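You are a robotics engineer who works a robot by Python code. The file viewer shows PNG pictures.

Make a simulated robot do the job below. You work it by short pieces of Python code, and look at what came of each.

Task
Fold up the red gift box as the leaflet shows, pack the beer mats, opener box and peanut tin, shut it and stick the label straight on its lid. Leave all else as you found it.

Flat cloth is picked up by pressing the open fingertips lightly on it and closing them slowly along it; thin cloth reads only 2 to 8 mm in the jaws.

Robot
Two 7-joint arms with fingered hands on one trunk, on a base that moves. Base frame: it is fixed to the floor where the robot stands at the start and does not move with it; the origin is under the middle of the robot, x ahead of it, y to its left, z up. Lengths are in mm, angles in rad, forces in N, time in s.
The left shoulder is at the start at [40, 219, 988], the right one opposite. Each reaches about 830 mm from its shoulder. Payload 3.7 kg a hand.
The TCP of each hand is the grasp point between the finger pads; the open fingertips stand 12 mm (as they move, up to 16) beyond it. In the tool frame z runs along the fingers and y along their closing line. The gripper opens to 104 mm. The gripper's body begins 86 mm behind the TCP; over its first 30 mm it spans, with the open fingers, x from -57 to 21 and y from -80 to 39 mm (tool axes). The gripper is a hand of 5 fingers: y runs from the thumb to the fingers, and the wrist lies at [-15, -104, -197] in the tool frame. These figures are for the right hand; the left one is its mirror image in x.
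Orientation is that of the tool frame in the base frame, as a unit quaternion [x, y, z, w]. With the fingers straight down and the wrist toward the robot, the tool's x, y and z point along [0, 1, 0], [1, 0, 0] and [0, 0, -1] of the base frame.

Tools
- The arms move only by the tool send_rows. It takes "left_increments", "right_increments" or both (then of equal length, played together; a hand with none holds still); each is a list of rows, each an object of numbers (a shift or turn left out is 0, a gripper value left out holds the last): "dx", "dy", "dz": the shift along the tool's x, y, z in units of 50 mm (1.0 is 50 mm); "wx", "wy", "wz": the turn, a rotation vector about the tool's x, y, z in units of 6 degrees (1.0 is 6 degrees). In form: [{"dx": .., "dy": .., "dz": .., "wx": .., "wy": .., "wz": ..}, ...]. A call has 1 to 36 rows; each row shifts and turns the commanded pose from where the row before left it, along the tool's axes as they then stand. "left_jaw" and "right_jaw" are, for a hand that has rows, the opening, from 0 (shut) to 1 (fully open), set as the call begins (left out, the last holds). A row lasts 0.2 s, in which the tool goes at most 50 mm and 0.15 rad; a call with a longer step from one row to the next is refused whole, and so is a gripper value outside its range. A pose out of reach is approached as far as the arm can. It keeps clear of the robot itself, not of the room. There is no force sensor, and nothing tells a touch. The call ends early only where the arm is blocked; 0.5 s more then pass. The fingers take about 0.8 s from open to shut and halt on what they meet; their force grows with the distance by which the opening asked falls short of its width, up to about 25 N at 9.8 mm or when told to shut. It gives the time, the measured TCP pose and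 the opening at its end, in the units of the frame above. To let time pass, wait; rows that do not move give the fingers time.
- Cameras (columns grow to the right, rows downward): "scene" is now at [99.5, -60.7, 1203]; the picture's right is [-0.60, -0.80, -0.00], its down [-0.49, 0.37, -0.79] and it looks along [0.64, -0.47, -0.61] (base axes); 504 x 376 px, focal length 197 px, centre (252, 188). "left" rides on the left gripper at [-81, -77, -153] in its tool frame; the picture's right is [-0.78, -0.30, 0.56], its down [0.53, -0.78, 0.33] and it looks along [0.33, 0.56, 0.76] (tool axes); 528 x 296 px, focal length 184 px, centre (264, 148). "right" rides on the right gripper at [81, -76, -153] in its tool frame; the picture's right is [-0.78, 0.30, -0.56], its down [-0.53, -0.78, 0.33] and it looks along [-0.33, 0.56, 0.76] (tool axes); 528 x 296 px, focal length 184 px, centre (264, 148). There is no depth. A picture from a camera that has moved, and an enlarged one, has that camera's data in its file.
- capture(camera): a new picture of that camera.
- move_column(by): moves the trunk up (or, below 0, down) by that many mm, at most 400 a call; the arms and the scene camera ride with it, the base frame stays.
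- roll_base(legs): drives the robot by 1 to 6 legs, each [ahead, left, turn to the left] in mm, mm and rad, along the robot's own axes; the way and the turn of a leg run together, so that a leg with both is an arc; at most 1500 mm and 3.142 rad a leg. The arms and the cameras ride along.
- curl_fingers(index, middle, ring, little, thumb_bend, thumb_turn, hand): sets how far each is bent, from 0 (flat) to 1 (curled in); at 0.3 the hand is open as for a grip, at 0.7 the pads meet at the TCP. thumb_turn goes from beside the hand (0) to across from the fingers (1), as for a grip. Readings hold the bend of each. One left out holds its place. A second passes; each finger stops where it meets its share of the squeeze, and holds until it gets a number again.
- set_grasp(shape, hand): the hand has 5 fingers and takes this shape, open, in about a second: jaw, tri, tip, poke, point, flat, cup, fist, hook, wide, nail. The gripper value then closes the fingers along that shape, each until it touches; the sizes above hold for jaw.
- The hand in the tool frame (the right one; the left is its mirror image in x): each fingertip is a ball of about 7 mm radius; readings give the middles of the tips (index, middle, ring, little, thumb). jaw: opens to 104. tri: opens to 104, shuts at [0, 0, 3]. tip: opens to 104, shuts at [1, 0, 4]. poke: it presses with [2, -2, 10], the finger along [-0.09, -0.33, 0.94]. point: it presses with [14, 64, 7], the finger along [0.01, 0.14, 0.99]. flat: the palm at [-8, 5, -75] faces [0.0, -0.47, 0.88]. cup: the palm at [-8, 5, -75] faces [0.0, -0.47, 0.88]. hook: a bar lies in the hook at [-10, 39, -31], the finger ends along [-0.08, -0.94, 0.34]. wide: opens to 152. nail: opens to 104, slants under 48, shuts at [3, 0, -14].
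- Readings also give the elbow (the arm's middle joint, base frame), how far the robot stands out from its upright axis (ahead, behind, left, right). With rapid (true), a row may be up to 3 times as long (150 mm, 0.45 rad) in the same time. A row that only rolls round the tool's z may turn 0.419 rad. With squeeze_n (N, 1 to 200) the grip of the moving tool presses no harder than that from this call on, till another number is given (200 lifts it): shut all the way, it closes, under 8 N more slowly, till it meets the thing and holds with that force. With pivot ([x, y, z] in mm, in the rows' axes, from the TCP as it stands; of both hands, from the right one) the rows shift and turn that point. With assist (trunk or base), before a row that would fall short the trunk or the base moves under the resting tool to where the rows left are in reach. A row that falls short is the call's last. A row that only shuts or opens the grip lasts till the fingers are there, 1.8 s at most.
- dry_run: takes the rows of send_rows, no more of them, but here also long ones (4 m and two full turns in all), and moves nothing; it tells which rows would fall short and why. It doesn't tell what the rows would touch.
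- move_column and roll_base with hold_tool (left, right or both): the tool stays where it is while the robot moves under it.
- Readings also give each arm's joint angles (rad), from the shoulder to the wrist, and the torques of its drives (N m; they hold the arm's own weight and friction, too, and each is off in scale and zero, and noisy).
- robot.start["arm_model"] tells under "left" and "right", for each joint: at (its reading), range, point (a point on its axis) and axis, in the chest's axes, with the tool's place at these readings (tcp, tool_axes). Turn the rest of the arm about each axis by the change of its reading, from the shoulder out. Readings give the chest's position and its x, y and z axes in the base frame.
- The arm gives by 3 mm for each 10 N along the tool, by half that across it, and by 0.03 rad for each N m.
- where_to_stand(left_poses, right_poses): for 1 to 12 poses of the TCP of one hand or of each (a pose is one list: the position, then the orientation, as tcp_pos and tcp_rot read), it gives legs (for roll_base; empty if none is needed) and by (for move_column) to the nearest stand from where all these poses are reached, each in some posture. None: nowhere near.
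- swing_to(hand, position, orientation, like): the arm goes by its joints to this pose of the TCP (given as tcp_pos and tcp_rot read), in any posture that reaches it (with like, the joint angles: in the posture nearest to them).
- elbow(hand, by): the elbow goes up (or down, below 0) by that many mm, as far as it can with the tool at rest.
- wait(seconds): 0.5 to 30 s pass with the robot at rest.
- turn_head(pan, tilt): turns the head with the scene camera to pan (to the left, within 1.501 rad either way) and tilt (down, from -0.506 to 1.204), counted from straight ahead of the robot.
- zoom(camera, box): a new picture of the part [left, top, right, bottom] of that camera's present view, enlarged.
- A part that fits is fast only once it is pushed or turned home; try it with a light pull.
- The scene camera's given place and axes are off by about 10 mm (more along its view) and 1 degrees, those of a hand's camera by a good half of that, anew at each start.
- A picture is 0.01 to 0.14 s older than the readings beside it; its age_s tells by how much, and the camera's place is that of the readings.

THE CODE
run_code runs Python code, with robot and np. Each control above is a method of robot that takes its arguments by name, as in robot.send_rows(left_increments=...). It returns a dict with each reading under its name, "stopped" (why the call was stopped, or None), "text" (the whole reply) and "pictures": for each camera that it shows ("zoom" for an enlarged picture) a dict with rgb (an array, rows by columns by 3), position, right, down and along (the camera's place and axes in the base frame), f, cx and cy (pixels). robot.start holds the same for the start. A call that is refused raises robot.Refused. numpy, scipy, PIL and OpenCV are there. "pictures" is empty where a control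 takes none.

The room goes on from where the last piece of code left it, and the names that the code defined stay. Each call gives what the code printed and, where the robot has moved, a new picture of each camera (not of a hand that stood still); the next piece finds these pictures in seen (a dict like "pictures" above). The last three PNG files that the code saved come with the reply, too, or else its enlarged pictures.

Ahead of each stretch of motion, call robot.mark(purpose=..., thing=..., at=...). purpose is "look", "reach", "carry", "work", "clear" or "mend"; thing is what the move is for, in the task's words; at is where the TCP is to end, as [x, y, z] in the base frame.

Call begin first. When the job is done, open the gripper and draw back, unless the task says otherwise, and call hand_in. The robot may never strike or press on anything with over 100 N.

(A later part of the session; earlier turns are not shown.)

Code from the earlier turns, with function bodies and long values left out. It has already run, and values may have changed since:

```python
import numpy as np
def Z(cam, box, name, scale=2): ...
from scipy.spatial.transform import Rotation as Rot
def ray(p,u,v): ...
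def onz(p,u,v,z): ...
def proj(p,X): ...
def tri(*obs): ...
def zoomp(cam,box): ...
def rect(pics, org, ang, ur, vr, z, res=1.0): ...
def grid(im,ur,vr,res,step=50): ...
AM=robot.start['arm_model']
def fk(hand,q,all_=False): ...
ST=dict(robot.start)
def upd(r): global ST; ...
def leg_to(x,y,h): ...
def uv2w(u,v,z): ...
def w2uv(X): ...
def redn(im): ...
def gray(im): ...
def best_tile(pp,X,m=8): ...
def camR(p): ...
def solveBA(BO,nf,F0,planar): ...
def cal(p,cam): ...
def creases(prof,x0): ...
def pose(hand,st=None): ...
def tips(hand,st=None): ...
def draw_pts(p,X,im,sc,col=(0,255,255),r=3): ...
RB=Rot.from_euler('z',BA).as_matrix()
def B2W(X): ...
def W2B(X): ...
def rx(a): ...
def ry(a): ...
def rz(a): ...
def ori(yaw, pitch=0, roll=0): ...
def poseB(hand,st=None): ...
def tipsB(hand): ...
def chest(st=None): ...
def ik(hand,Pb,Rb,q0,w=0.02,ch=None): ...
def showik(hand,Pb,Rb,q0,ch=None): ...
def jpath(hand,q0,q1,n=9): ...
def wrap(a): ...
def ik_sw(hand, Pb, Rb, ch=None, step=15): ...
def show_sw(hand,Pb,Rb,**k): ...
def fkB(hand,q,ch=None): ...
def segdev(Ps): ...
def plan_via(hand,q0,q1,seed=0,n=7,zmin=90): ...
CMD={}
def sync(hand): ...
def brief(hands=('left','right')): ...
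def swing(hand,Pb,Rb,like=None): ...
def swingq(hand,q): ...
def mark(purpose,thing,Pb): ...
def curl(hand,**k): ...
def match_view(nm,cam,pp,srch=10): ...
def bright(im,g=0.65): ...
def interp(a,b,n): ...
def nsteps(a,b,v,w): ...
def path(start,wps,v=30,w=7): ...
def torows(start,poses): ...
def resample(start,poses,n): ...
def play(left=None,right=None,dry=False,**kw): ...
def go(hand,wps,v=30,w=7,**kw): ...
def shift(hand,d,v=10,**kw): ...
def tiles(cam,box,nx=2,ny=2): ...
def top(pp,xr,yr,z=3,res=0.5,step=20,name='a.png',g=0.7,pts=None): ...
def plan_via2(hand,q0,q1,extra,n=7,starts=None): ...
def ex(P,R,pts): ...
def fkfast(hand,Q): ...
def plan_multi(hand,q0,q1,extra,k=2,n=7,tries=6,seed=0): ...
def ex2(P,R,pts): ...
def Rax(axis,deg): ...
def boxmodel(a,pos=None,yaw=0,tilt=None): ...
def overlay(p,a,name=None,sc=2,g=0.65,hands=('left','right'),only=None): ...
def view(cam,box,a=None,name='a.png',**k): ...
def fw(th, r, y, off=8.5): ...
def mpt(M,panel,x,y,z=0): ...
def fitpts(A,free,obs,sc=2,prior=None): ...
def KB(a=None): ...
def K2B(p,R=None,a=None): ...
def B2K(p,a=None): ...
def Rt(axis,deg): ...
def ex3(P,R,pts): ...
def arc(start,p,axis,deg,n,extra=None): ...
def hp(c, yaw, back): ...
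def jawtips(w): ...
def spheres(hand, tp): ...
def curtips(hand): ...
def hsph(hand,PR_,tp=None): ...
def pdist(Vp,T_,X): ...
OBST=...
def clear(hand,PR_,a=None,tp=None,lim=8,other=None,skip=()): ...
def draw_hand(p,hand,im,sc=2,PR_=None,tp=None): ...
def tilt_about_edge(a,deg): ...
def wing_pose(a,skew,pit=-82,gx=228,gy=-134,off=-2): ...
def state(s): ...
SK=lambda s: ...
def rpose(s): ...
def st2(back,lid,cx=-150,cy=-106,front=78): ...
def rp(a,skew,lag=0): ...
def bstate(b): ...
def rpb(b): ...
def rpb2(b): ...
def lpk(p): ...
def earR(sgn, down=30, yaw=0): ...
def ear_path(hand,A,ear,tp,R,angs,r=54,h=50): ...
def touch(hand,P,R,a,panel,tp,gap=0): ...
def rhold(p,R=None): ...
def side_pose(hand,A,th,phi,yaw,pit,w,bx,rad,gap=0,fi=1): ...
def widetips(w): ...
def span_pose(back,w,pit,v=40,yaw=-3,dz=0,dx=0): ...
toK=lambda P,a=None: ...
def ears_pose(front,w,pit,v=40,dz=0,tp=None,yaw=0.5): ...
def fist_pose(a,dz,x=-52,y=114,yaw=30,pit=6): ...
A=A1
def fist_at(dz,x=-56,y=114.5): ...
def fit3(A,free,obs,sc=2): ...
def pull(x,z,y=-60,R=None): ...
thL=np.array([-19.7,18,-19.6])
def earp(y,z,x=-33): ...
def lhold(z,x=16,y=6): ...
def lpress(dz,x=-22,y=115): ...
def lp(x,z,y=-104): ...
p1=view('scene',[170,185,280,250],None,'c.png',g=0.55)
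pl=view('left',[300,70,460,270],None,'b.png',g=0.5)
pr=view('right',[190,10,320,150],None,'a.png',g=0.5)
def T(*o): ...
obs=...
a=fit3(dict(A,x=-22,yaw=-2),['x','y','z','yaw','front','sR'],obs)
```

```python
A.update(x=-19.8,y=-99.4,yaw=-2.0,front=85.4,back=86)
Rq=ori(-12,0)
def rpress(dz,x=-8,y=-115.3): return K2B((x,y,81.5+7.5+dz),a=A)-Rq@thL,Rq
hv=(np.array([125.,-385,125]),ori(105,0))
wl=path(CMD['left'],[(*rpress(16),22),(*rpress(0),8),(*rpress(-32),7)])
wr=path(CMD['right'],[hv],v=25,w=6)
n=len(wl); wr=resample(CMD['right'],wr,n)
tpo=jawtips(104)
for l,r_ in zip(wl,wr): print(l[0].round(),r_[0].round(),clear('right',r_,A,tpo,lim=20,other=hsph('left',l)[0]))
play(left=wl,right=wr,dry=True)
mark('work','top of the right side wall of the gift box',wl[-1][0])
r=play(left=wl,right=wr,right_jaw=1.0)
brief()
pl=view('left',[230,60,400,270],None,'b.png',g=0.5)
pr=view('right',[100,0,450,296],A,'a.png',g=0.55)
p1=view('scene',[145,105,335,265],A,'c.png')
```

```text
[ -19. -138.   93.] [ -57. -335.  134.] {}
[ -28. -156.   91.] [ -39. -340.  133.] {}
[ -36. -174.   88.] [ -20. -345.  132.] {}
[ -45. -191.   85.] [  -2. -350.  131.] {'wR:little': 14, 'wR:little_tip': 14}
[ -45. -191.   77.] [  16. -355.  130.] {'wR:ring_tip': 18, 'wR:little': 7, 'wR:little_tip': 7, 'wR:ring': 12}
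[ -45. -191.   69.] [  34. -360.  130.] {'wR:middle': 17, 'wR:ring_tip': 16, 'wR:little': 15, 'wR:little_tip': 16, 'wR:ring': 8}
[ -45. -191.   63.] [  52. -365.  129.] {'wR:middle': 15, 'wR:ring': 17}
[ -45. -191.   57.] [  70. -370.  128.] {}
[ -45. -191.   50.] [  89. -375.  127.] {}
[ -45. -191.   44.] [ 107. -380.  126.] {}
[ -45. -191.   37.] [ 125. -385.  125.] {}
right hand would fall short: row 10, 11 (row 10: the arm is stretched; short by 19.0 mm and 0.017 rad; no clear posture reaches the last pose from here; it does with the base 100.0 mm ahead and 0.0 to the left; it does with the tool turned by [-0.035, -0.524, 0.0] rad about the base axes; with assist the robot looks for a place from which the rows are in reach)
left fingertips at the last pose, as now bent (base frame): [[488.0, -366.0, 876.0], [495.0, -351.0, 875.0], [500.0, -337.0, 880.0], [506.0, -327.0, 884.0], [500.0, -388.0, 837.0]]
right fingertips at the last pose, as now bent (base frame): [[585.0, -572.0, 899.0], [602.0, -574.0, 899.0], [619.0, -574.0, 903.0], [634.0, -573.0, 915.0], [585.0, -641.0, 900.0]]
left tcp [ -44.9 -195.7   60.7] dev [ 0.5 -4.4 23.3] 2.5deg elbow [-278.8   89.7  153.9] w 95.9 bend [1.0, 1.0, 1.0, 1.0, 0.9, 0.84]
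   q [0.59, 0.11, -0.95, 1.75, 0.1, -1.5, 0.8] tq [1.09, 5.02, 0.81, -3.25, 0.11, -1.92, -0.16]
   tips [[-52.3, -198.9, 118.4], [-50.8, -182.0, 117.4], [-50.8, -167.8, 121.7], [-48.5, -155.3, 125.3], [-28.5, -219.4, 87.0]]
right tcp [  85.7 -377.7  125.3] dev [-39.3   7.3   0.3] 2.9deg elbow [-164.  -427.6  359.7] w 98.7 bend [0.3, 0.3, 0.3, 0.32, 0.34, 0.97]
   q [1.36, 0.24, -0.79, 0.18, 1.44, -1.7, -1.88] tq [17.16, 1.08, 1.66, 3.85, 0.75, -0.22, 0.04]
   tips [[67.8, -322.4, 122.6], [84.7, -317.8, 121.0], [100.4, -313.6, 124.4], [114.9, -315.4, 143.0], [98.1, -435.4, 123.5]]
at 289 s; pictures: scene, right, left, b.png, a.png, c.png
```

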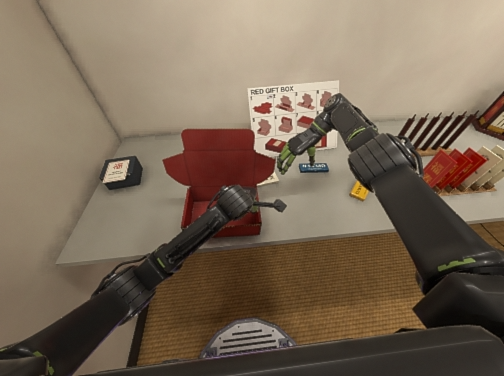

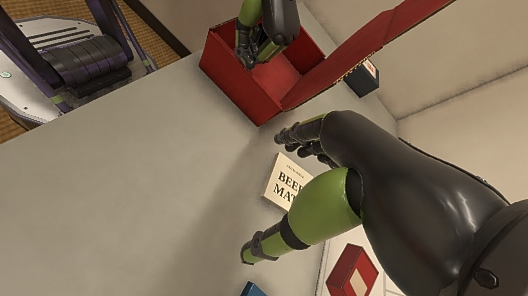

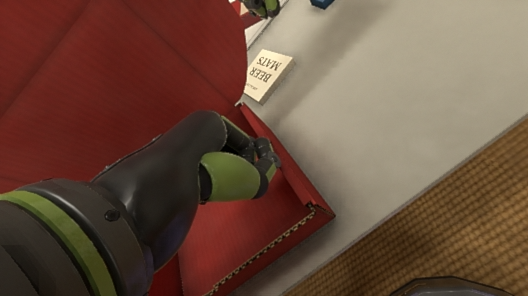

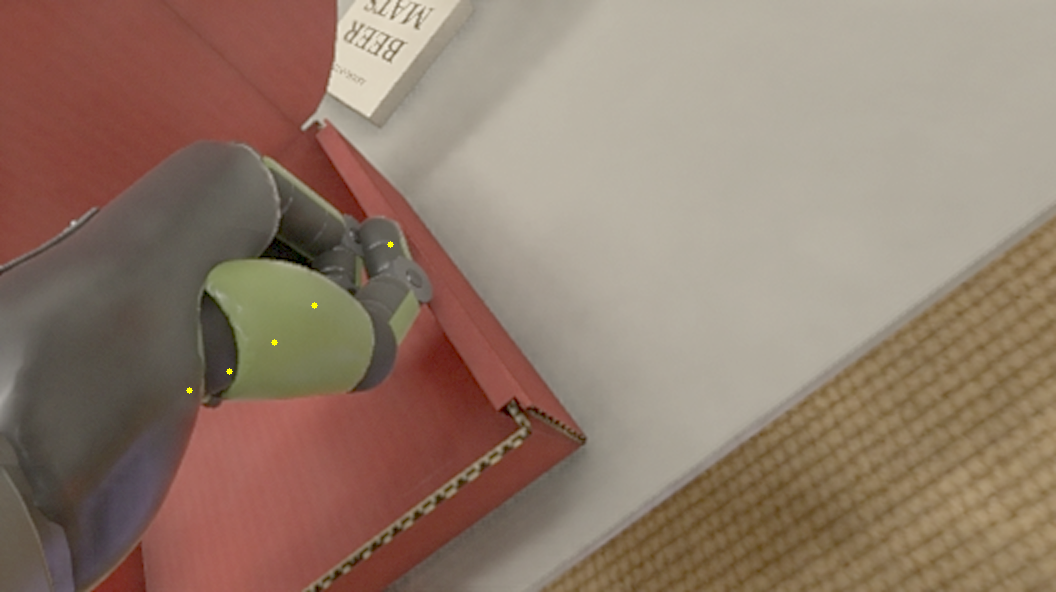

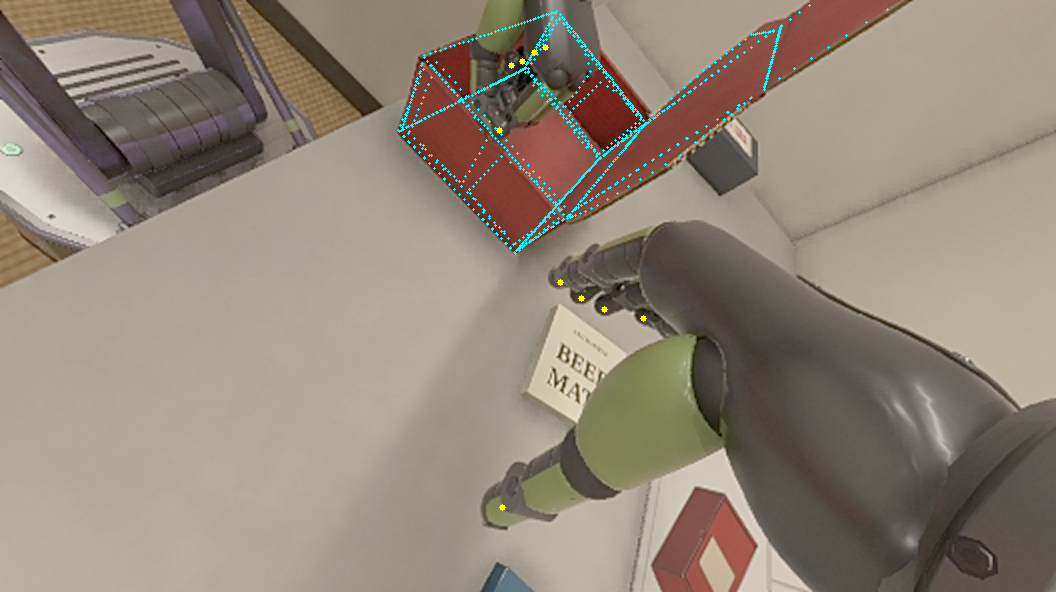

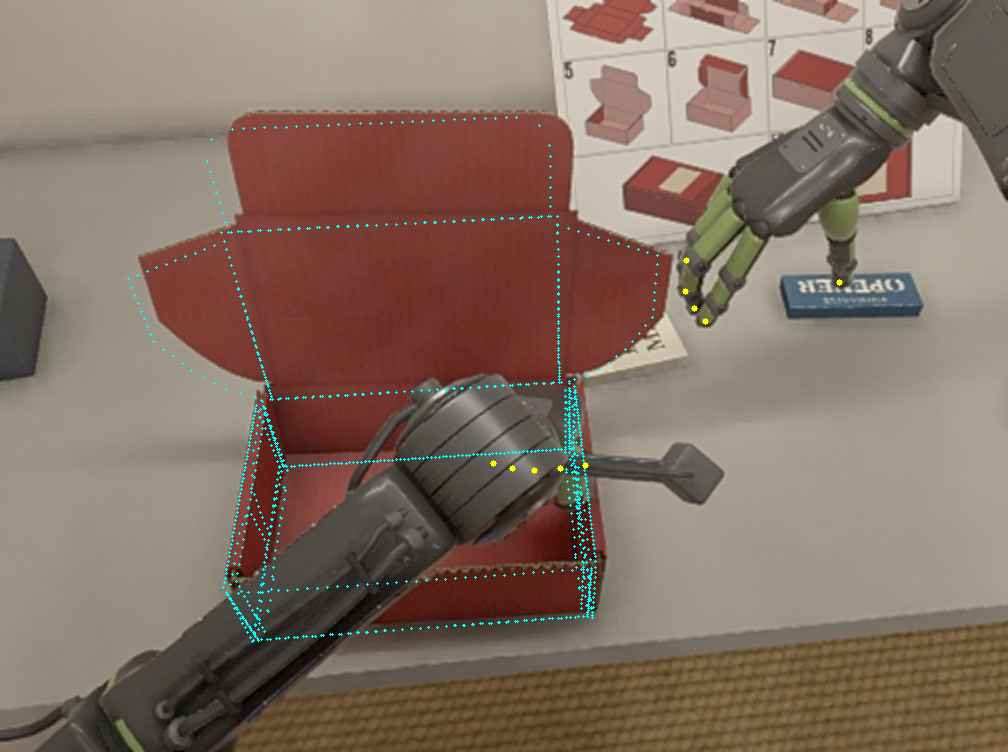

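```python
brief()
print(CMD['left'][0],rpress(-32)[0])
sync('right')
mark('clear','red gift box',rpress(30)[0])
d=np.linalg.norm(CMD['left'][0]-rpress(-32)[0]); print(d)
r=go('left',[rpress(-5)+(10,),rpress(5)+(5,),rpress(35)+(15,)])
brief(('left',))
```

```text
left tcp [ -44.9 -195.7   60.7] dev [ 0.5 -4.4 23.3] 2.5deg elbow [-278.8   89.7  153.9] w 95.9 bend [1.0, 1.0, 1.0, 1.0, 0.9, 0.84]
   q [0.59, 0.11, -0.95, 1.75, 0.1, -1.5, 0.8] tq [1.09, 5.02, 0.81, -3.25, 0.11, -1.92, -0.16]
   tips [[-52.3, -198.9, 118.4], [-50.8, -182.0, 117.4], [-50.8, -167.8, 121.7], [-48.5, -155.3, 125.3], [-28.5, -219.4, 87.0]]
right tcp [  85.7 -377.7  125.3] dev [-39.3   7.3   0.3] 2.9deg elbow [-164.  -427.6  359.7] w 98.7 bend [0.3, 0.3, 0.3, 0.32, 0.34, 0.97]
   q [1.36, 0.24, -0.79, 0.18, 1.44, -1.7, -1.88] tq [17.16, 1.08, 1.66, 3.85, 0.75, -0.22, 0.04]
   tips [[67.8, -322.4, 122.6], [84.7, -317.8, 121.0], [100.4, -313.6, 124.4], [114.9, -315.4, 143.0], [98.1, -435.4, 123.5]]
[ -45.3 -191.3   37.4] [ -45.3 -191.3   37.4]
0.0
left tcp [ -42.2 -190.2  111.2] dev [3.1 1.1 6.8] 0.4deg elbow [-256.3   77.7  169.7] w 0.0 bend [1.0, 1.0, 1.0, 1.0, 0.86, 0.85]
   q [0.69, 0.07, -0.92, 1.81, 0.16, -1.69, 0.78] tq [11.47, -3.52, 4.09, 5.46, -0.68, 0.65, 0.17]
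   tips [[-47.7, -195.1, 169.2], [-46.6, -178.6, 168.5], [-46.6, -164.5, 173.3], [-44.5, -152.2, 177.3], [-28.8, -211.9, 130.3]]
at 291 s; pictures: scene, right, left
```

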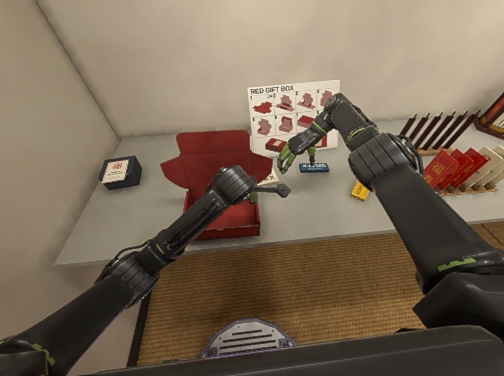

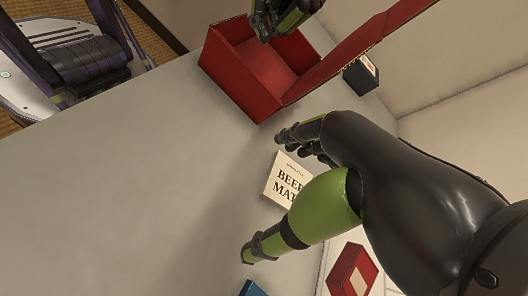

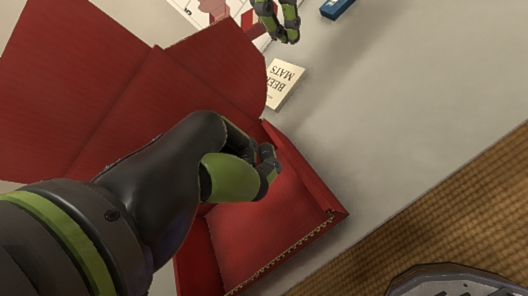

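```python
pl=view('left',[170,90,370,296],None,'a.png')
pr=view('right',[180,0,400,140],A,'b.png')
ps=view('scene',[140,115,310,245],A,'c.png')
```

```text
at 291 s; pictures: a.png, b.png, c.png
```

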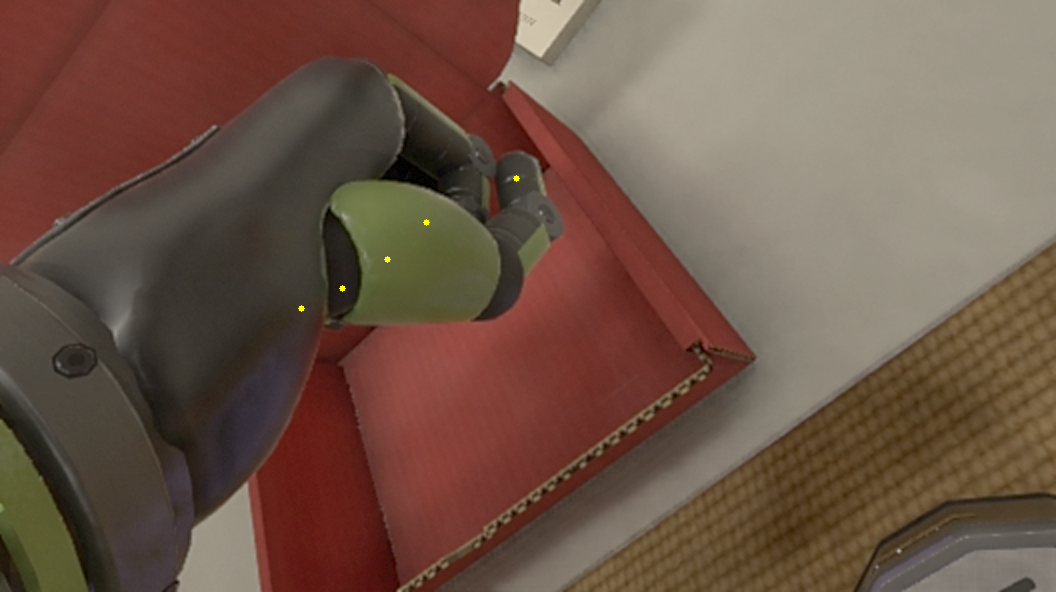

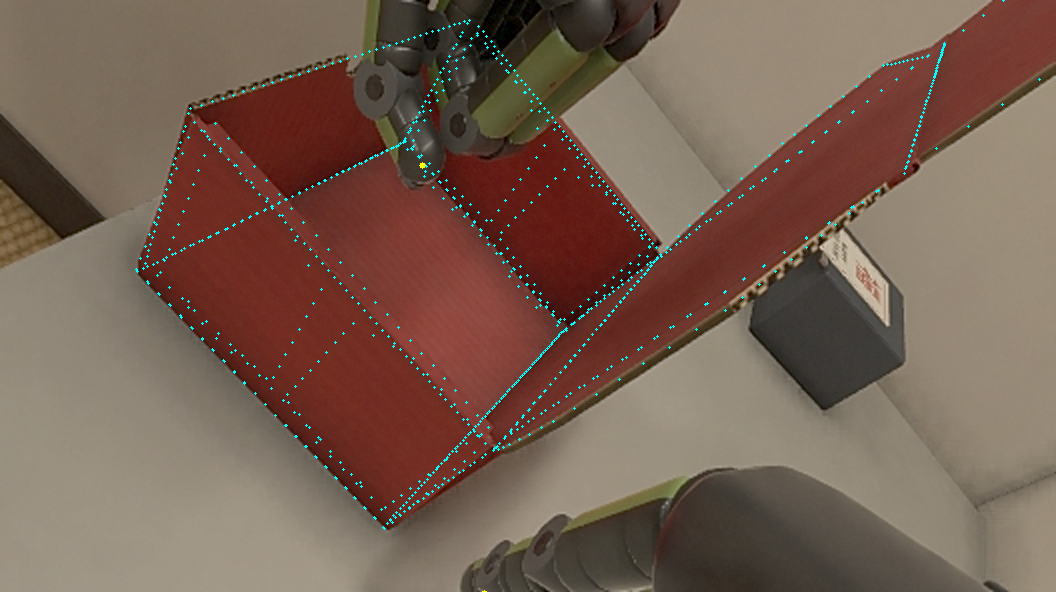

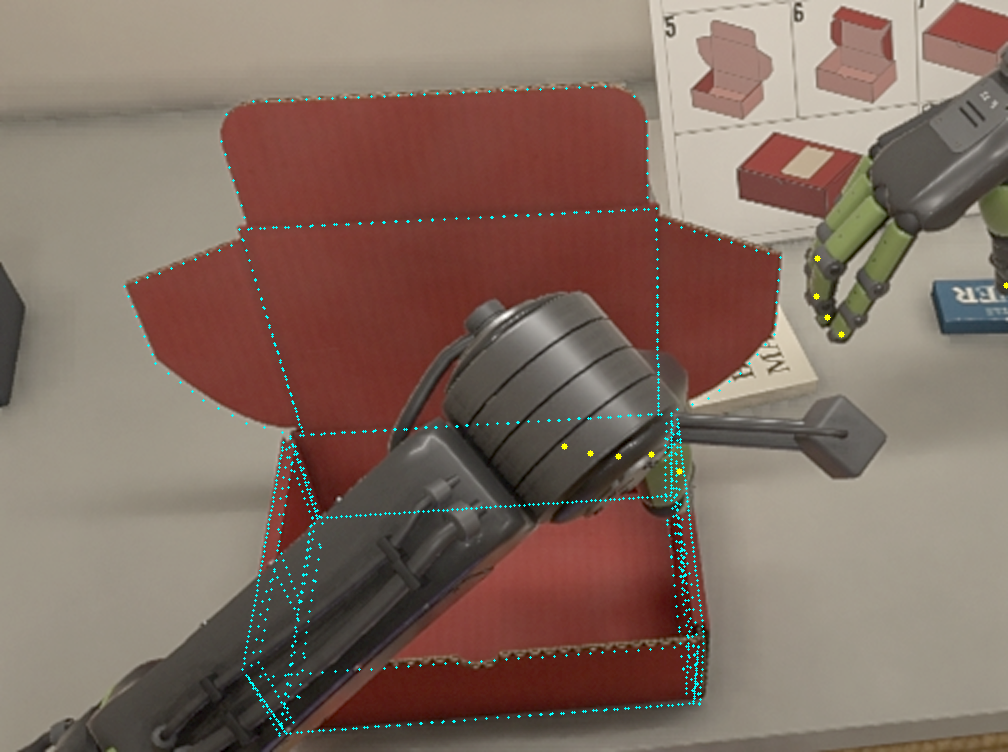

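```python
sync('left')
print(ST['stands out'],ST['robot x, y, heading'])
pl=view('left',[245,35,345,125],None,'a.png')
pr=view('right',[230,135,350,235],None,'b.png')
ps=view('scene',[255,140,385,215],None,'c.png')
```

```text
[684.0, 324.0, 294.0, 380.0] [72.1, -166.1, -0.347]
at 291 s; pictures: a.png, b.png, c.png
```

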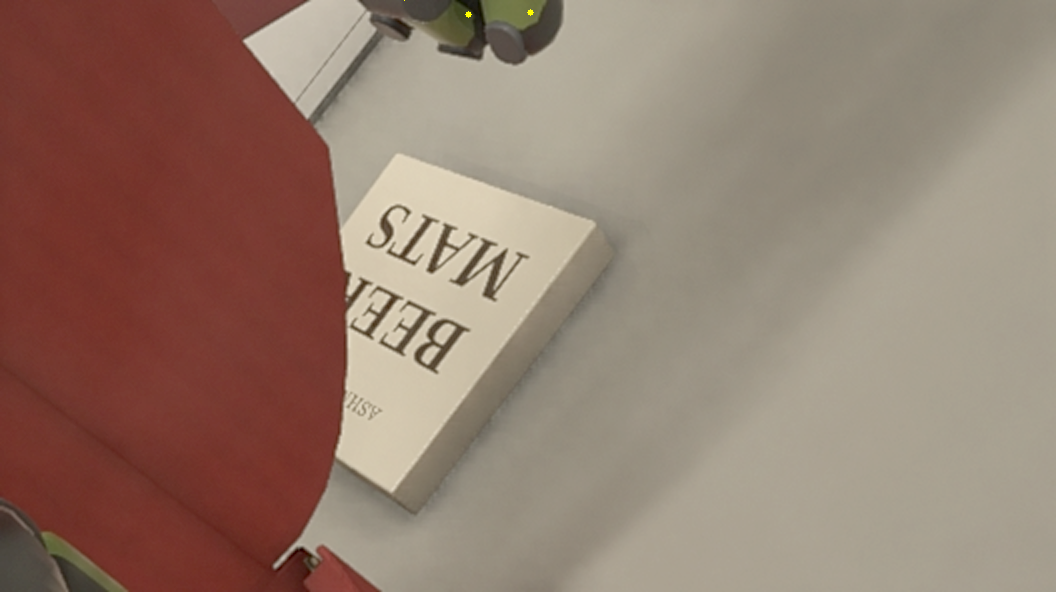

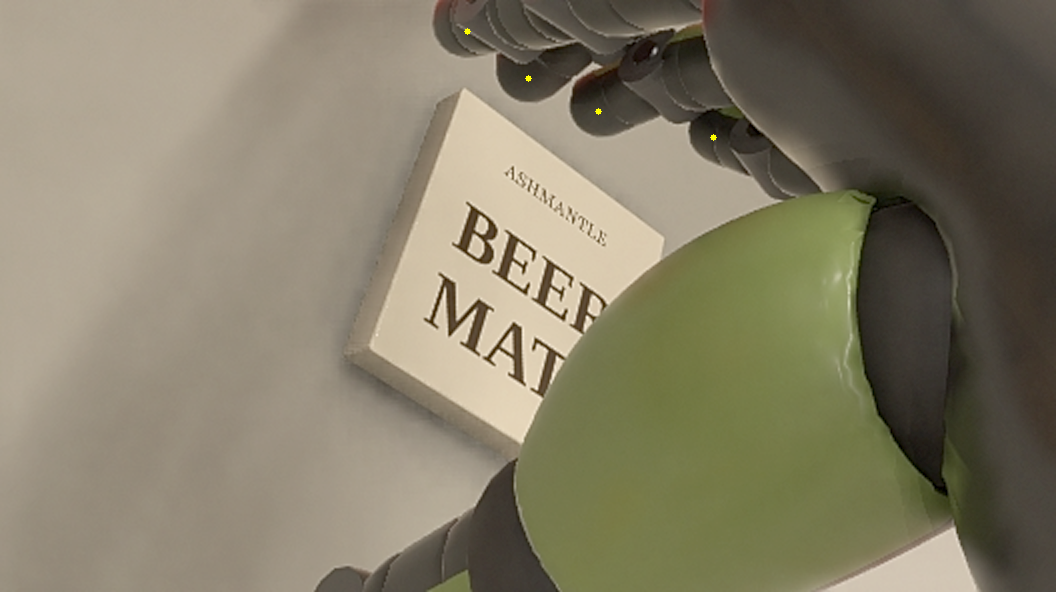

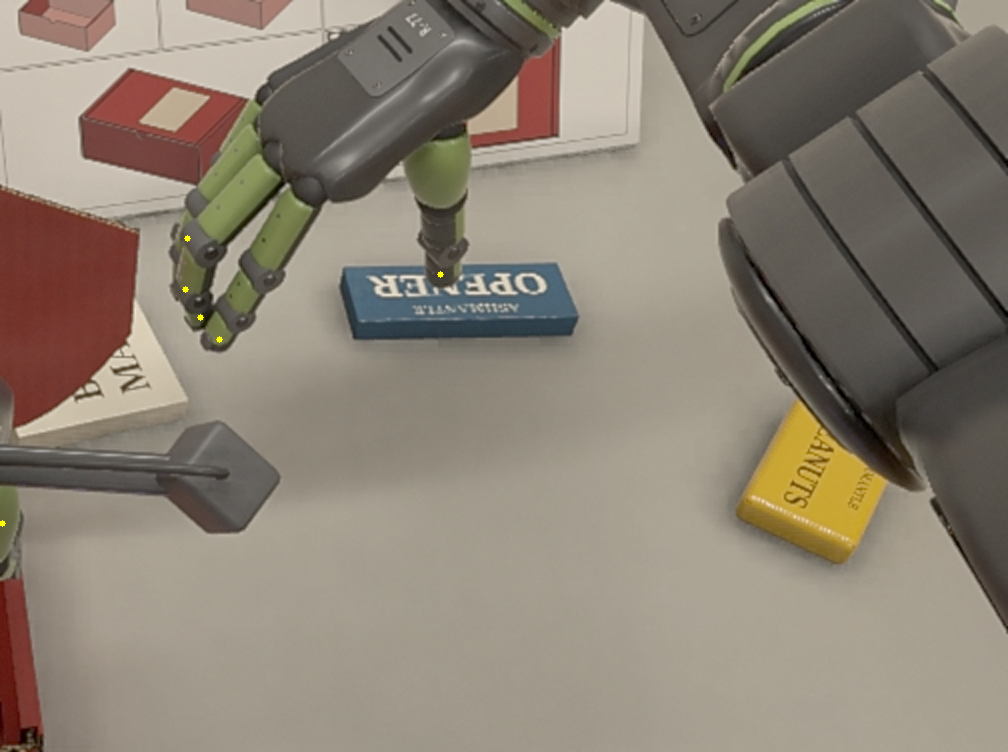

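```python
print('nr top',T((pl,596,222),(pr,368,347)),T((pl,596,222),(pr,368,347),(ps,188,402)))
print('nl top',T((pl,392,493),(pr,464,88)))
print('nr bot',T((pl,614,249),(pr,345,357)))
print('nl bot',T((pl,416,513),(pr,437,103)))
def OZ(p,u,v,z): return W2B(onz(p,u/2,v/2,780+z)).round(1)
for z in (16,18,20):
    print(z,'L',OZ(pl,596,222,z),OZ(pl,392,493,z),OZ(pl,397,153,z),'R',OZ(pr,368,347,z),OZ(pr,464,88,z),OZ(pr,664,238,z),'S',OZ(ps,188,402,z))
print('bot',OZ(pl,614,249,1.5),OZ(pl,416,513,1.5),OZ(pr,345,357,1.5),OZ(pr,437,103,1.5))
print('opener top',[OZ(ps,u,v,21) for u,v in [(343,267),(557,263),(578,316),(353,320)]],'bot',OZ(ps,355,339,1.5),OZ(ps,572,335,1.5))
print('tin',[OZ(ps,u,v,26) for u,v in [(748,492),(855,543),(798,402)]],OZ(ps,738,516,1.5),OZ(ps,842,563,1.5))
```

```text
nr top (array([ 131. , -332.7,   18.4]), [0.2, 0.2]) (array([ 130.8, -332.8,   18.4]), [0.4, 0.1, 0.3])
nl top (array([ 115.3, -240.4,   18.5]), [0.3, 0.3])
nr bot (array([ 131.7, -333.2,    5.6]), [0.0, 0.0])
nl bot (array([ 115.3, -241.1,    5.1]), [0.2, 0.2])
16 L [ 133.8 -333.3   16. ] [ 117.5 -240.4   16. ] [ 226.  -317.5   16. ] R [ 131.8 -331.6   16. ] [ 116.5 -237.8   16. ] [ 210.1 -221.9   16. ] S [ 132.7 -333.7   16. ]
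18 L [ 131.7 -332.7   18. ] [ 115.5 -240.5   18. ] [ 223.2 -317.    18. ] R [ 131.  -332.7   18. ] [ 115.7 -239.6   18. ] [ 208.7 -223.8   18. ] S [ 130.9 -333.1   18. ]
20 L [ 129.6 -332.1   20. ] [ 113.5 -240.6   20. ] [ 220.3 -316.5   20. ] R [ 130.1 -333.7   20. ] [ 115.  -241.4   20. ] [ 207.2 -225.8   20. ] S [ 129.1 -332.5   20. ]
bot [ 135.8 -334.4    1.5] [ 118.8 -240.8    1.5] [ 133.4 -331.1    1.5] [ 116.4 -238.2    1.5]
opener top [array([ 222.6, -442.5,   21. ]), array([ 212. , -565.9,   21. ]), array([ 168.1, -561.4,   21. ]), array([ 179.2, -436.1,   21. ])] bot [ 183.4 -442.2    1.5] [ 172.6 -565.6    1.5]
tin [array([  31.6, -594.7,   26. ]), array([  -5. , -631.7,   26. ]), array([  87.3, -648.2,   26. ])] [  35.4 -600.9    1.5] [   0.7 -639.1    1.5]
at 291 s; pictures: none, as the robot has not moved
```

```python
print(np.degrees(np.arctan2(RB[1,0],RB[0,0])),np.degrees(-0.347)); print(OBST)
```

```text
-19.336645975405723 -19.881635491039564
{'table': ((-125, -1500, -25), (600, 420, 0)), 'wall': ((-2000, 450, -800), (600, 600, 2000)), 'mats': ((112, -335, 0), (235, -222, 17)), 'opener': ((175, -575, 0), (225, -440, 22)), 'tin': ((-5, -700, 0), (100, -590, 26)), 'leaflet': ((290, -680, 0), (480, -240, 300)), 'disp': ((170, 240, 0), (310, 365, 110))}
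at 291 s; pictures: none, as the robot has not moved
```

```python
cp,cR=chest(); 
def chs(dx,dy=0,dz=0): return (cp+RB@np.array([dx,dy,dz]),cR)
print(np.round(AM['right']['range'],2).tolist())
for dx in (130,):
    ch=chs(dx); q=ST['right_joint angles']
    for P,R in [((169,-279,60),ori(99.7)),((169,-279,13),ori(99.7)),((150,-380,120),ori(95)),((-10,-380,125),ori(90)),((-10,-135,125),ori(88)),((-10,-135,16),ori(88)),((-10,-135,125),ori(88)),((50,-420,110),ori(40)),((196,-502,60),ori(-5)),((196,-502,14),ori(-5)),((50,-420,125),ori(40)),((-15,-45,125),ori(88)),((-15,-45,18),ori(88)),((-15,-45,125),ori(88)),((40,-640,60),ori(46)),((40,-640,15),ori(46))]:
        print(P,end=' '); q=showik('right',np.array(P,float),R,q,ch)
    q=ST['left_joint angles']
    for P,R in [((-42,-190,130),ori(-12,0)),((-40,-60,150),ori(-12,10)),((-30,100,160),ori(-20,20)),((0,170,170),ori(-30,30))]:
        print(P,end=' '); q=showik('left',np.array(P,float),R,q,ch)
```

```text
[[-1.15, 2.97], [-0.4, 2.57], [-2.57, 2.57], [0.03, 2.51], [-2.86, 2.86], [-2.01, 2.01], [-3.0, 3.0]]
(169, -279, 60) right [0.98, 0.35, -0.77, 0.95, 1.44, -1.53, -1.4] err 0.0 0.0 elbow [ -80.2 -461.7  251.1] wrist [ 201.4 -379.4  257.3]
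(169, -279, 13) right [0.95, 0.31, -0.79, 0.82, 1.42, -1.46, -1.51] err 0.0 0.0 elbow [ -82.4 -448.3  240.1] wrist [ 201.3 -379.4  210.3]
(150, -380, 120) right [0.96, 0.6, -0.67, 1.15, 1.54, -1.65, -1.33] err 0.0 0.0 elbow [-110.5 -535.3  268.3] wrist [ 174.  -482.7  317.3]
(-10, -380, 125) right [0.51, 1.03, -0.52, 1.96, 1.68, -1.41, -0.96] err 0.0 0.0 elbow [-242.6 -632.3  268.2] wrist [   5.  -484.4  322.3]
(-10, -135, 125) right [0.73, 0.38, -0.86, 1.97, 1.15, -1.47, -0.37] err 0.0 0.0 elbow [-129.  -469.4  194.1] wrist [   1.3 -239.9  322.3]
(-10, -135, 16) right [0.57, 0.4, -0.95, 1.8, 1.04, -1.24, -0.57] err 0.0 0.0 elbow [-169.1 -473.4  163. ] wrist [   1.3 -239.9  213.3]
(-10, -135, 125) right [0.74, 0.39, -0.87, 1.97, 1.15, -1.46, -0.37] err 0.0 0.0 elbow [-127.8 -471.2  196.2] wrist [   1.3 -239.9  322.3]
(50, -420, 110) right [0.25, 0.95, -0.23, 2.02, 1.16, -1.23, -0.2] err 0.0 0.0 elbow [-276.4 -620.6  231.9] wrist [ -20.4 -498.5  307.3]
(196, -502, 60) right [0.53, 0.65, -0.32, 1.48, 0.56, -1.21, 0.3] err 0.0 0.0 elbow [-193.3 -551.5  197.2] wrist [  90.5 -507.8  257.3]
(196, -502, 14) right [0.49, 0.61, -0.34, 1.39, 0.53, -1.09, 0.28] err 0.0 0.0 elbow [-199.7 -542.2  185.3] wrist [  90.6 -507.8  211.3]
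(50, -420, 125) right [0.27, 0.94, -0.2, 2.03, 1.17, -1.29, -0.19] err 0.0 0.0 elbow [-272.  -618.3  230.3] wrist [ -20.4 -498.5  322.3]
(-15, -45, 125) right [0.72, 0.09, -0.89, 1.82, 0.94, -1.53, -0.32] err 0.0 0.0 elbow [-120.1 -377.4  178.1] wrist [  -3.7 -149.9  322.3]
(-15, -45, 18) right [0.57, 0.13, -0.97, 1.66, 0.86, -1.29, -0.5] err 0.0 0.0 elbow [-158.5 -389.9  148. ] wrist [  -3.7 -149.9  215.3]
(-15, -45, 125) right [0.73, 0.09, -0.9, 1.82, 0.95, -1.52, -0.32] err 0.0 0.0 elbow [-118.9 -378.7  179.3] wrist [  -3.7 -149.9  322.3]
(40, -640, 60) right [0.18, 0.84, 0.29, 1.34, 1.33, -1.52, -1.13] err 0.0 0.0 elbow [-284.9 -604.9  208.7] wrist [ -21.8 -725.4  257.3]
(40, -640, 15) right [0.17, 0.79, 0.26, 1.24, 1.3, -1.45, -1.23] err 0.0 0.0 elbow [-283.8 -594.1  196.7] wrist [ -21.9 -725.5  212.3]
(-42, -190, 130) left [0.75, 0.15, -1.24, 2.21, 0.21, -1.99, 1.18] err 0.1 0.0 elbow [-113.6   99.9  181.8] wrist [-141.1 -153.6  327.2]
(-40, -60, 150) left [0.65, 0.55, -1.06, 2.49, 0.21, -1.84, 1.06] err 20.3 3.9 elbow [-158.3  224.4  191. ] wrist [-145.3  -35.1  327.4]
(-30, 100, 160) left [0.62, 1.69, -1.2, 2.49, 0.04, -0.46, 1.41] err 14.8 3.8 elbow [-337.2  391.6  428.3] wrist [-163.4  191.6  302.1]
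(0, 170, 170) left [1.42, 1.84, -1.93, 2.27, 0.01, 0.03, 1.23] err 0.1 0.0 elbow [-399.7  385.5  412. ] wrist [-156.2  277.5  288.9]
at 291 s; pictures: none, as the robot has not moved
```

```python
def wpose(hand,th,thh,beta,phi=None,back=0,s=105,d=52,dy=0,a=None):
    a=dict(a or A); sg=1 if hand=='left' else -1; k='wL' if sg>0 else 'wR'
    if phi is not None: a['lid']=phi
    a[k]=th; P=mpt(boxmodel(a),k,153+s,sg*(108.5+d))
    a[k]=thh; Rw=boxmodel(a)[k][1][0]; b=np.radians(beta)
    z=np.array([-np.sin(b),-sg*np.cos(b),0]); y=np.array([0,0,-1.]); R=Rw@np.c_[np.cross(y,z),y,z]
    return P-R[:,2]*(back+3)-sg*dy*KB(a)[0][:,1],R
ch=chs(110)
for h in ('left','right'):
    print(h)
    P,R=wpose(h,5,20,35,back=80)
    for sw,q,E in ik_sw(h,P,R,ch=ch): print('  ',sw,np.round(q,2).tolist(),E.round())
    print(P)
```

```text
left
   -15 [0.45, 0.03, 0.68, 2.15, 0.74, -1.96, 0.49] [-204.   95.  130.]
   -15 [0.45, 0.03, 0.68, 2.15, -2.4, 1.96, -2.65] [-204.   95.  130.]
   0 [0.32, 0.21, 0.56, 2.15, 0.9, -1.79, 0.66] [-242.  150.  121.]
   0 [0.32, 0.21, 0.56, 2.15, -2.24, 1.79, -2.48] [-242.  150.  121.]
   15 [0.21, 0.4, 0.45, 2.15, 1.03, -1.59, 0.8] [-277.  206.  130.]
   15 [0.21, 0.4, 0.45, 2.15, -2.11, 1.59, -2.34] [-277.  206.  130.]
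   30 [0.11, 0.61, 0.36, 2.15, 1.13, -1.38, 0.91] [-307.  261.  156.]
   30 [0.11, 0.61, 0.36, 2.15, -2.01, 1.38, -2.23] [-307.  261.  156.]
   45 [0.02, 0.82, 0.28, 2.15, 1.21, -1.16, 1.01] [-330.  309.  196.]
   45 [0.02, 0.82, 0.28, 2.15, -1.93, 1.16, -2.14] [-330.  309.  196.]
   60 [-0.07, 1.03, 0.21, 2.15, 1.28, -0.94, 1.09] [-345.  349.  249.]
   60 [-0.07, 1.03, 0.21, 2.15, -1.86, 0.94, -2.05] [-345.  349.  249.]
   75 [-0.17, 1.25, 0.16, 2.15, 1.33, -0.71, 1.18] [-349.  376.  310.]
   75 [-0.17, 1.25, 0.16, 2.15, -1.81, 0.71, -1.96] [-349.  376.  310.]
   90 [-0.36, 1.47, 0.21, 2.15, 1.36, -0.48, 1.28] [-344.  390.  375.]
   90 [-0.36, 1.47, 0.21, 2.15, -1.78, 0.48, -1.87] [-344.  390.  375.]
[ 55.5 122.3 234.3]
right
   -30 [0.43, -0.35, 0.57, 2.37, 0.37, -1.97, 0.4] [-217. -266.  142.]
   -30 [0.43, -0.35, 0.57, 2.37, -2.78, 1.97, -2.74] [-217. -266.  142.]
   -15 [0.32, -0.15, 0.42, 2.37, 0.53, -1.87, 0.64] [-243. -327.  115.]
   -15 [0.32, -0.15, 0.42, 2.37, -2.61, 1.87, -2.5] [-243. -327.  115.]
   0 [0.24, 0.07, 0.3, 2.37, 0.65, -1.73, 0.85] [-267. -394.  106.]
   0 [0.24, 0.07, 0.3, 2.37, -2.49, 1.73, -2.29] [-267. -394.  106.]
   15 [0.18, 0.3, 0.19, 2.37, 0.74, -1.56, 1.05] [-287. -462.  115.]
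   15 [0.18, 0.3, 0.19, 2.37, -2.4, 1.56, -2.1] [-287. -462.  115.]
   30 [0.14, 0.53, 0.09, 2.37, 0.8, -1.39, 1.23] [-302. -526.  142.]
   30 [0.14, 0.53, 0.09, 2.37, -2.34, 1.39, -1.92] [-302. -526.  142.]
   45 [0.13, 0.76, -0.03, 2.37, 0.83, -1.21, 1.4] [-310. -583.  184.]
   45 [0.13, 0.76, -0.03, 2.37, -2.31, 1.21, -1.74] [-310. -583.  184.]
   60 [0.17, 1.0, -0.18, 2.37, 0.83, -1.02, 1.59] [-312. -629.  239.]
   60 [0.17, 1.0, -0.18, 2.37, -2.31, 1.02, -1.55] [-312. -629.  239.]
   75 [0.33, 1.22, -0.43, 2.37, 0.78, -0.84, 1.81] [-306. -659.  304.]
   75 [0.33, 1.22, -0.43, 2.37, -2.37, 0.84, -1.34] [-306. -659.  304.]
   90 [0.98, 1.39, -1.18, 2.37, 0.65, -0.67, 2.08] [-294. -673.  373.]
   90 [0.98, 1.39, -1.18, 2.37, -2.49, 0.67, -1.06] [-294. -673.  373.]
   105 [2.11, 1.33, -2.41, 2.37, 0.42, -0.54, 2.46] [-276. -669.  442.]
   105 [2.11, 1.33, -2.41, 2.37, -2.72, 0.54, -0.68] [-276. -669.  442.]
[  39.9 -325.8  234.3]
at 291 s; pictures: none, as the robot has not moved
```

```python
for dx,dz in ((110,0),(110,40)):
  ch=chs(dx,0,dz); print('---',dx,dz)
  for h,q in (('left',[0.21,0.4,0.45,2.15,1.03,-1.59,0.8]),('right',[0.18,0.3,0.19,2.37,0.74,-1.56,1.05])):
    for th,thh,phi,back in ((5,20,-1,80),(5,20,-1,0),(45,42,-1,0),(95,70,-1,0),(95,70,35,0),(95,70,35,50)):
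        P,R=wpose(h,th,thh,35,phi,back); print((th,phi,back),P.round(),end=' '); q=showik(h,P,R,q,ch)
  def tpose(psi,psih,back=0,e=54,y=0,a=None):
    a=dict(a or A); a['tuck']=psi; P=mpt(boxmodel(a),'tuck',302+e,y)
    a['tuck']=psih; Rw=boxmodel(a)['tuck'][1][0]; z=np.array([-1.,0,0]); yy=np.array([0,0,-1.]); R=Rw@np.c_[np.cross(yy,z),yy,z]
    return P-R[:,2]*(back+3),R
  q=[0.73,0.38,-0.86,1.97,1.15,-1.47,-0.37]
  for ps_,ph,back in ((0,25,40),(0,25,0),(50,50,0),(105,85,0),(105,85,40)):
    P,R=tpose(ps_,ph,back); print((ps_,ph,back),P.round(),end=' '); q=showik('right',P,R,q,ch)
  q=ST['right_joint angles']
  for P,R in [((169,-279,13),ori(99.7))]: q=showik('right',np.array(P,float),R,q,ch)
```

```text
--- 110 0
(5, -1, 80) [ 55. 122. 234.] left [0.21, 0.4, 0.45, 2.15, 1.03, -1.59, 0.79] err 0.0 0.0 elbow [-278.   206.   129.8] wrist [-87.6 251.6 348.4]
(5, -1, 0) [ 71.  60. 187.] left [0.14, 0.26, 0.28, 2.16, 0.83, -1.45, 0.78] err 0.0 0.0 elbow [-292.2  161.4  109.5] wrist [-71.4 189.4 300.8]
(45, -1, 0) [ 38.  46. 189.] left [-0.01, 0.02, 0.16, 2.48, 0.25, -1.47, 1.02] err 0.0 0.0 elbow [-340.1   83.9   91.4] wrist [-142.2  108.7  306.7]
(95, -1, 0) [ 21.   4. 191.] left [-0.13, -0.26, -0.38, 2.48, -0.79, -1.44, 1.41] err 0.0 0.0 elbow [-377.   -13.8  104.2] wrist [-166.8  -29.3  308.5]
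(95, 35, 0) [-36.   6. 143.] left [-0.39, 0.42, -0.74, 2.2, -1.56, -1.15, 2.89] err 0.0 0.0 elbow [-453.9  191.4  130.5] wrist [-257.   -26.3  129.2]
(95, 35, 50) [-83.  22. 148.] left [-0.53, 0.51, -0.76, 2.28, -1.66, -1.21, 2.97] err 0.0 0.0 elbow [-485.6  219.   157.9] wrist [-304.3  -10.6  133.9]
(5, -1, 80) [  39. -326.  234.] right [0.17, 0.3, 0.19, 2.37, 0.74, -1.56, 1.05] err 0.0 0.0 elbow [-288.6 -462.2  114.7] wrist [-111.9 -444.8  348.4]
(5, -1, 0) [  60. -265.  187.] right [0.12, 0.17, -0.02, 2.29, 0.5, -1.39, 1.02] err 0.0 0.0 elbow [-303.2 -418.2  100.6] wrist [ -91.5 -383.9  300.8]
(45, -1, 0) [  27. -248.  189.] right [-0.04, -0.07, -0.29, 2.49, -0.22, -1.45, 1.25] err 0.0 0.0 elbow [-353.2 -336.1   92.3] wrist [-156.4 -298.5  306.7]
(95, -1, 0) [  13. -205.  191.] right [-0.05, -0.28, -0.74, 2.27, -1.1, -1.61, 1.71] err 0.0 0.0 elbow [-358.3 -262.8  107.5] wrist [-171.4 -159.1  308.4]
(95, 35, 0) [ -43. -203.  143.] right [-0.14, 0.22, -1.1, 2.01, -1.61, -1.48, 2.77] err 0.0 0.0 elbow [-393.  -416.3   97.3] wrist [-261.6 -155.8  129.2]
(95, 35, 50) [ -92. -216.  148.] right [-0.24, 0.29, -1.17, 2.09, -1.71, -1.54, 2.78] err 0.0 0.0 elbow [-424.6 -436.9  106.7] wrist [-309.8 -168.2  133.9]
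(0, 25, 40) [  65. -102.  322.] right [1.49, 0.12, -1.28, 1.99, 0.55, -1.99, 1.49] err 0.1 0.0 elbow [ -41.8 -386.6  388.4] wrist [-100.1 -111.6  472.7]
(0, 25, 0) [  79. -103.  285.] right [1.43, 0.15, -1.35, 1.97, 0.48, -1.91, 1.51] err 0.0 0.0 elbow [ -44.4 -394.6  368.5] wrist [ -86.7 -112.   435.1]
(50, 50, 0) [  35. -101.  269.] right [1.91, -0.1, -2.06, 2.17, 0.52, -1.99, 2.34] err 0.1 0.0 elbow [ -57.9 -317.4  502.6] wrist [-178.6 -108.8  335.1]
(105, 85, 0) [  19. -101.  220.] right [1.97, -0.38, -2.51, 2.08, 0.4, -1.99, 2.72] err 42.9 20.7 elbow [ -83.3 -237.   505.9] wrist [-161.7 -136.7  241.5]
(105, 85, 40) [-20. -99. 227.] right [2.06, -0.38, -2.41, 2.22, 0.49, -1.99, 2.74] err 51.2 24.9 elbow [ -94.7 -235.5  532.1] wrist [-193.6 -142.1  272.1]
right [1.03, 0.23, -0.79, 0.61, 1.42, -1.46, -1.61] err 0.0 0.0 elbow [ -84.4 -424.4  259.1] wrist [ 201.4 -379.4  210.3]
--- 110 40
(5, -1, 80) [ 55. 122. 234.] left [0.12, 0.35, 0.46, 2.11, 1.01, -1.5, 0.69] err 0.0 0.0 elbow [-302.2  190.9  157.7] wrist [-87.6 251.6 348.5]
(5, -1, 0) [ 71.  60. 187.] left [0.07, 0.21, 0.29, 2.1, 0.82, -1.36, 0.66] err 0.0 0.0 elbow [-313.9  145.   141.6] wrist [-71.4 189.4 300.8]
(45, -1, 0) [ 38.  46. 189.] left [-0.11, -0.09, 0.2, 2.4, 0.26, -1.32, 0.87] err 0.0 0.0 elbow [-370.7   49.3  132.3] wrist [-142.2  108.7  306.7]
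(95, -1, 0) [ 21.   4. 191.] left [-0.29, -0.38, -0.28, 2.41, -0.77, -1.16, 1.37] err 0.0 0.0 elbow [-421.1  -48.6  163.3] wrist [-166.8  -29.3  308.5]
(95, 35, 0) [-36.   6. 143.] left [-0.36, 0.43, -0.78, 2.08, -1.57, -1.19, 2.98] err 2.2 1.3 elbow [-444.7  194.5  168.7] wrist [-256.5  -28.2  135.2]
(95, 35, 50) [-83.  22. 148.] left [-0.36, 0.59, -0.96, 2.17, -1.57, -1.41, 2.98] err 5.7 3.1 elbow [-439.4  238.7  190.3] wrist [-302.6  -17.3  147.1]
(5, -1, 80) [  39. -326.  234.] right [0.05, 0.27, 0.19, 2.33, 0.72, -1.43, 0.95] err 0.0 0.0 elbow [-323.6 -451.6  145.3] wrist [-111.9 -444.8  348.4]
(5, -1, 0) [  60. -265.  187.] right [0.02, 0.13, -0.01, 2.23, 0.49, -1.27, 0.92] err 0.0 0.0 elbow [-332.5 -405.3  134.8] wrist [ -91.5 -383.9  300.8]
(45, -1, 0) [  27. -248.  189.] right [-0.19, -0.18, -0.21, 2.41, -0.21, -1.24, 1.12] err 0.0 0.0 elbow [-397.6 -302.2  139.5] wrist [-156.4 -298.5  306.7]
(95, -1, 0) [  13. -205.  191.] right [-0.25, -0.37, -0.64, 2.21, -1.16, -1.32, 1.74] err 0.0 0.0 elbow [-414.1 -236.6  163. ] wrist [-171.3 -159.1  308.4]
(95, 35, 0) [ -43. -203.  143.] right [-0.26, 0.16, -0.96, 1.88, -1.72, -1.34, 2.92] err 0.0 0.0 elbow [-429.  -396.5  140.7] wrist [-261.6 -155.8  129.2]
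(95, 35, 50) [ -92. -216.  148.] right [-0.37, 0.23, -1.02, 1.96, -1.8, -1.4, 2.95] err 0.0 0.0 elbow [-461.5 -418.6  153.3] wrist [-309.8 -168.2  133.9]
(0, 25, 40) [  65. -102.  322.] right [1.34, 0.12, -1.28, 2.01, 0.39, -1.99, 1.44] err 0.1 0.0 elbow [ -48.5 -385.4  380.4] wrist [-100.1 -111.7  472.7]
(0, 25, 0) [  79. -103.  285.] right [1.28, 0.15, -1.35, 1.97, 0.33, -1.9, 1.46] err 0.0 0.0 elbow [ -53.9 -394.3  362.2] wrist [ -86.7 -112.   435.1]
(50, 50, 0) [  35. -101.  269.] right [0.99, 0.12, -1.56, 2.13, -0.49, -1.99, 1.36] err 0.0 0.0 elbow [ -93.7 -382.9  273.7] wrist [-178.6 -108.9  335.1]
(105, 85, 0) [  19. -101.  220.] right [0.87, 0.1, -1.97, 1.74, -1.21, -1.99, 1.65] err 0.0 0.0 elbow [-121.5 -379.4  237.3] wrist [-194.2 -108.3  151.7]
(105, 85, 40) [-20. -99. 227.] right [0.77, 0.1, -1.95, 1.82, -1.35, -1.99, 1.52] err 0.0 0.0 elbow [-143.5 -380.4  215.1] wrist [-233.5 -106.9  158.8]
right [1.06, 0.13, -0.79, 0.32, 1.42, -1.39, -1.8] err 0.0 0.0 elbow [ -75.6 -392.9  306.3] wrist [ 201.3 -379.4  210.3]
at 291 s; pictures: none, as the robot has not moved
```

```python
Pp,Rp=wpose('left',5,20,35,back=95); Pp=Pp-np.array([110,0,0]); print(Pp)
P0,R0=CMD['left']
Rm=R0@Rot.from_rotvec(Rot.from_matrix(R0.T@Rp).as_rotvec()*0.3).as_matrix()
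pl_=path(CMD['left'],[((-50,-100,160),Rm),(Pp,Rp)],v=35,w=8)
print(len(pl_))
for p in pl_: print(p[0].round(),clear('left',p,A,lim=15))
play(left=pl_,dry=True)
```

```text
[-57.5 134.  243.3]
11
[ -45. -160.  127.] {}
[ -47. -130.  144.] {}
[ -50. -100.  160.] {}
[-51. -71. 170.] {}
[-52. -42. 181.] {}
[-53. -12. 191.] {}
[-54.  17. 202.] {}
[-55.  46. 212.] {}
[-56.  75. 222.] {}
[-57. 105. 233.] {}
[-57. 134. 243.] {}
every row is in reach
left fingertips at the last pose, as now bent (base frame): [[588.0, -9.0, 1063.0], [586.0, 0.0, 1049.0], [582.0, 13.0, 1041.0], [582.0, 23.0, 1033.0], [608.0, -49.0, 1048.0]]
at 291 s; pictures: scene
```

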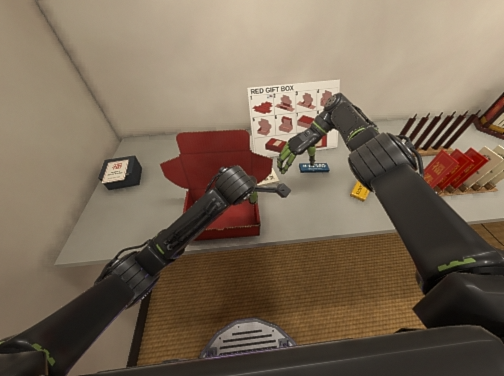

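```python
mark('clear','red gift box',Pp)
r=play(left=pl_)
brief()
pl=view('left',[164,60,464,296],None,'a.png')
ps=view('scene',[140,115,310,245],A,'c.png')
```

```text
left tcp [-59.3 133.8 243. ] dev [-1.8 -0.2 -0.3] 0.3deg elbow [-442.3  303.   190.9] w 0.0 bend [1.0, 1.0, 1.0, 1.0, 0.86, 0.85]
   q [0.04, 0.78, 0.35, 2.14, 1.24, -1.25, 0.96] tq [6.58, 10.77, 4.55, 4.17, 0.01, 1.1, 0.2]
   tips [[-73.7, 174.1, 282.9], [-79.8, 181.9, 269.6], [-86.9, 192.3, 261.7], [-91.2, 202.2, 254.1], [-42.0, 143.8, 267.8]]
right tcp [  87.6 -377.3  125.9] dev [2.  0.4 0.6] 0.1deg elbow [-163.4 -424.2  364.1] w 98.7 bend [0.3, 0.3, 0.3, 0.32, 0.34, 0.97]
   q [1.38, 0.22, -0.8, 0.13, 1.43, -1.7, -1.91] tq [17.45, 0.39, 1.51, 3.62, 0.76, -0.26, 0.0]
   tips [[69.7, -322.0, 123.2], [86.7, -317.5, 121.6], [102.4, -313.3, 125.0], [117.0, -315.0, 143.5], [100.0, -435.1, 124.1]]
at 295 s; pictures: scene, left, a.png, c.png
```

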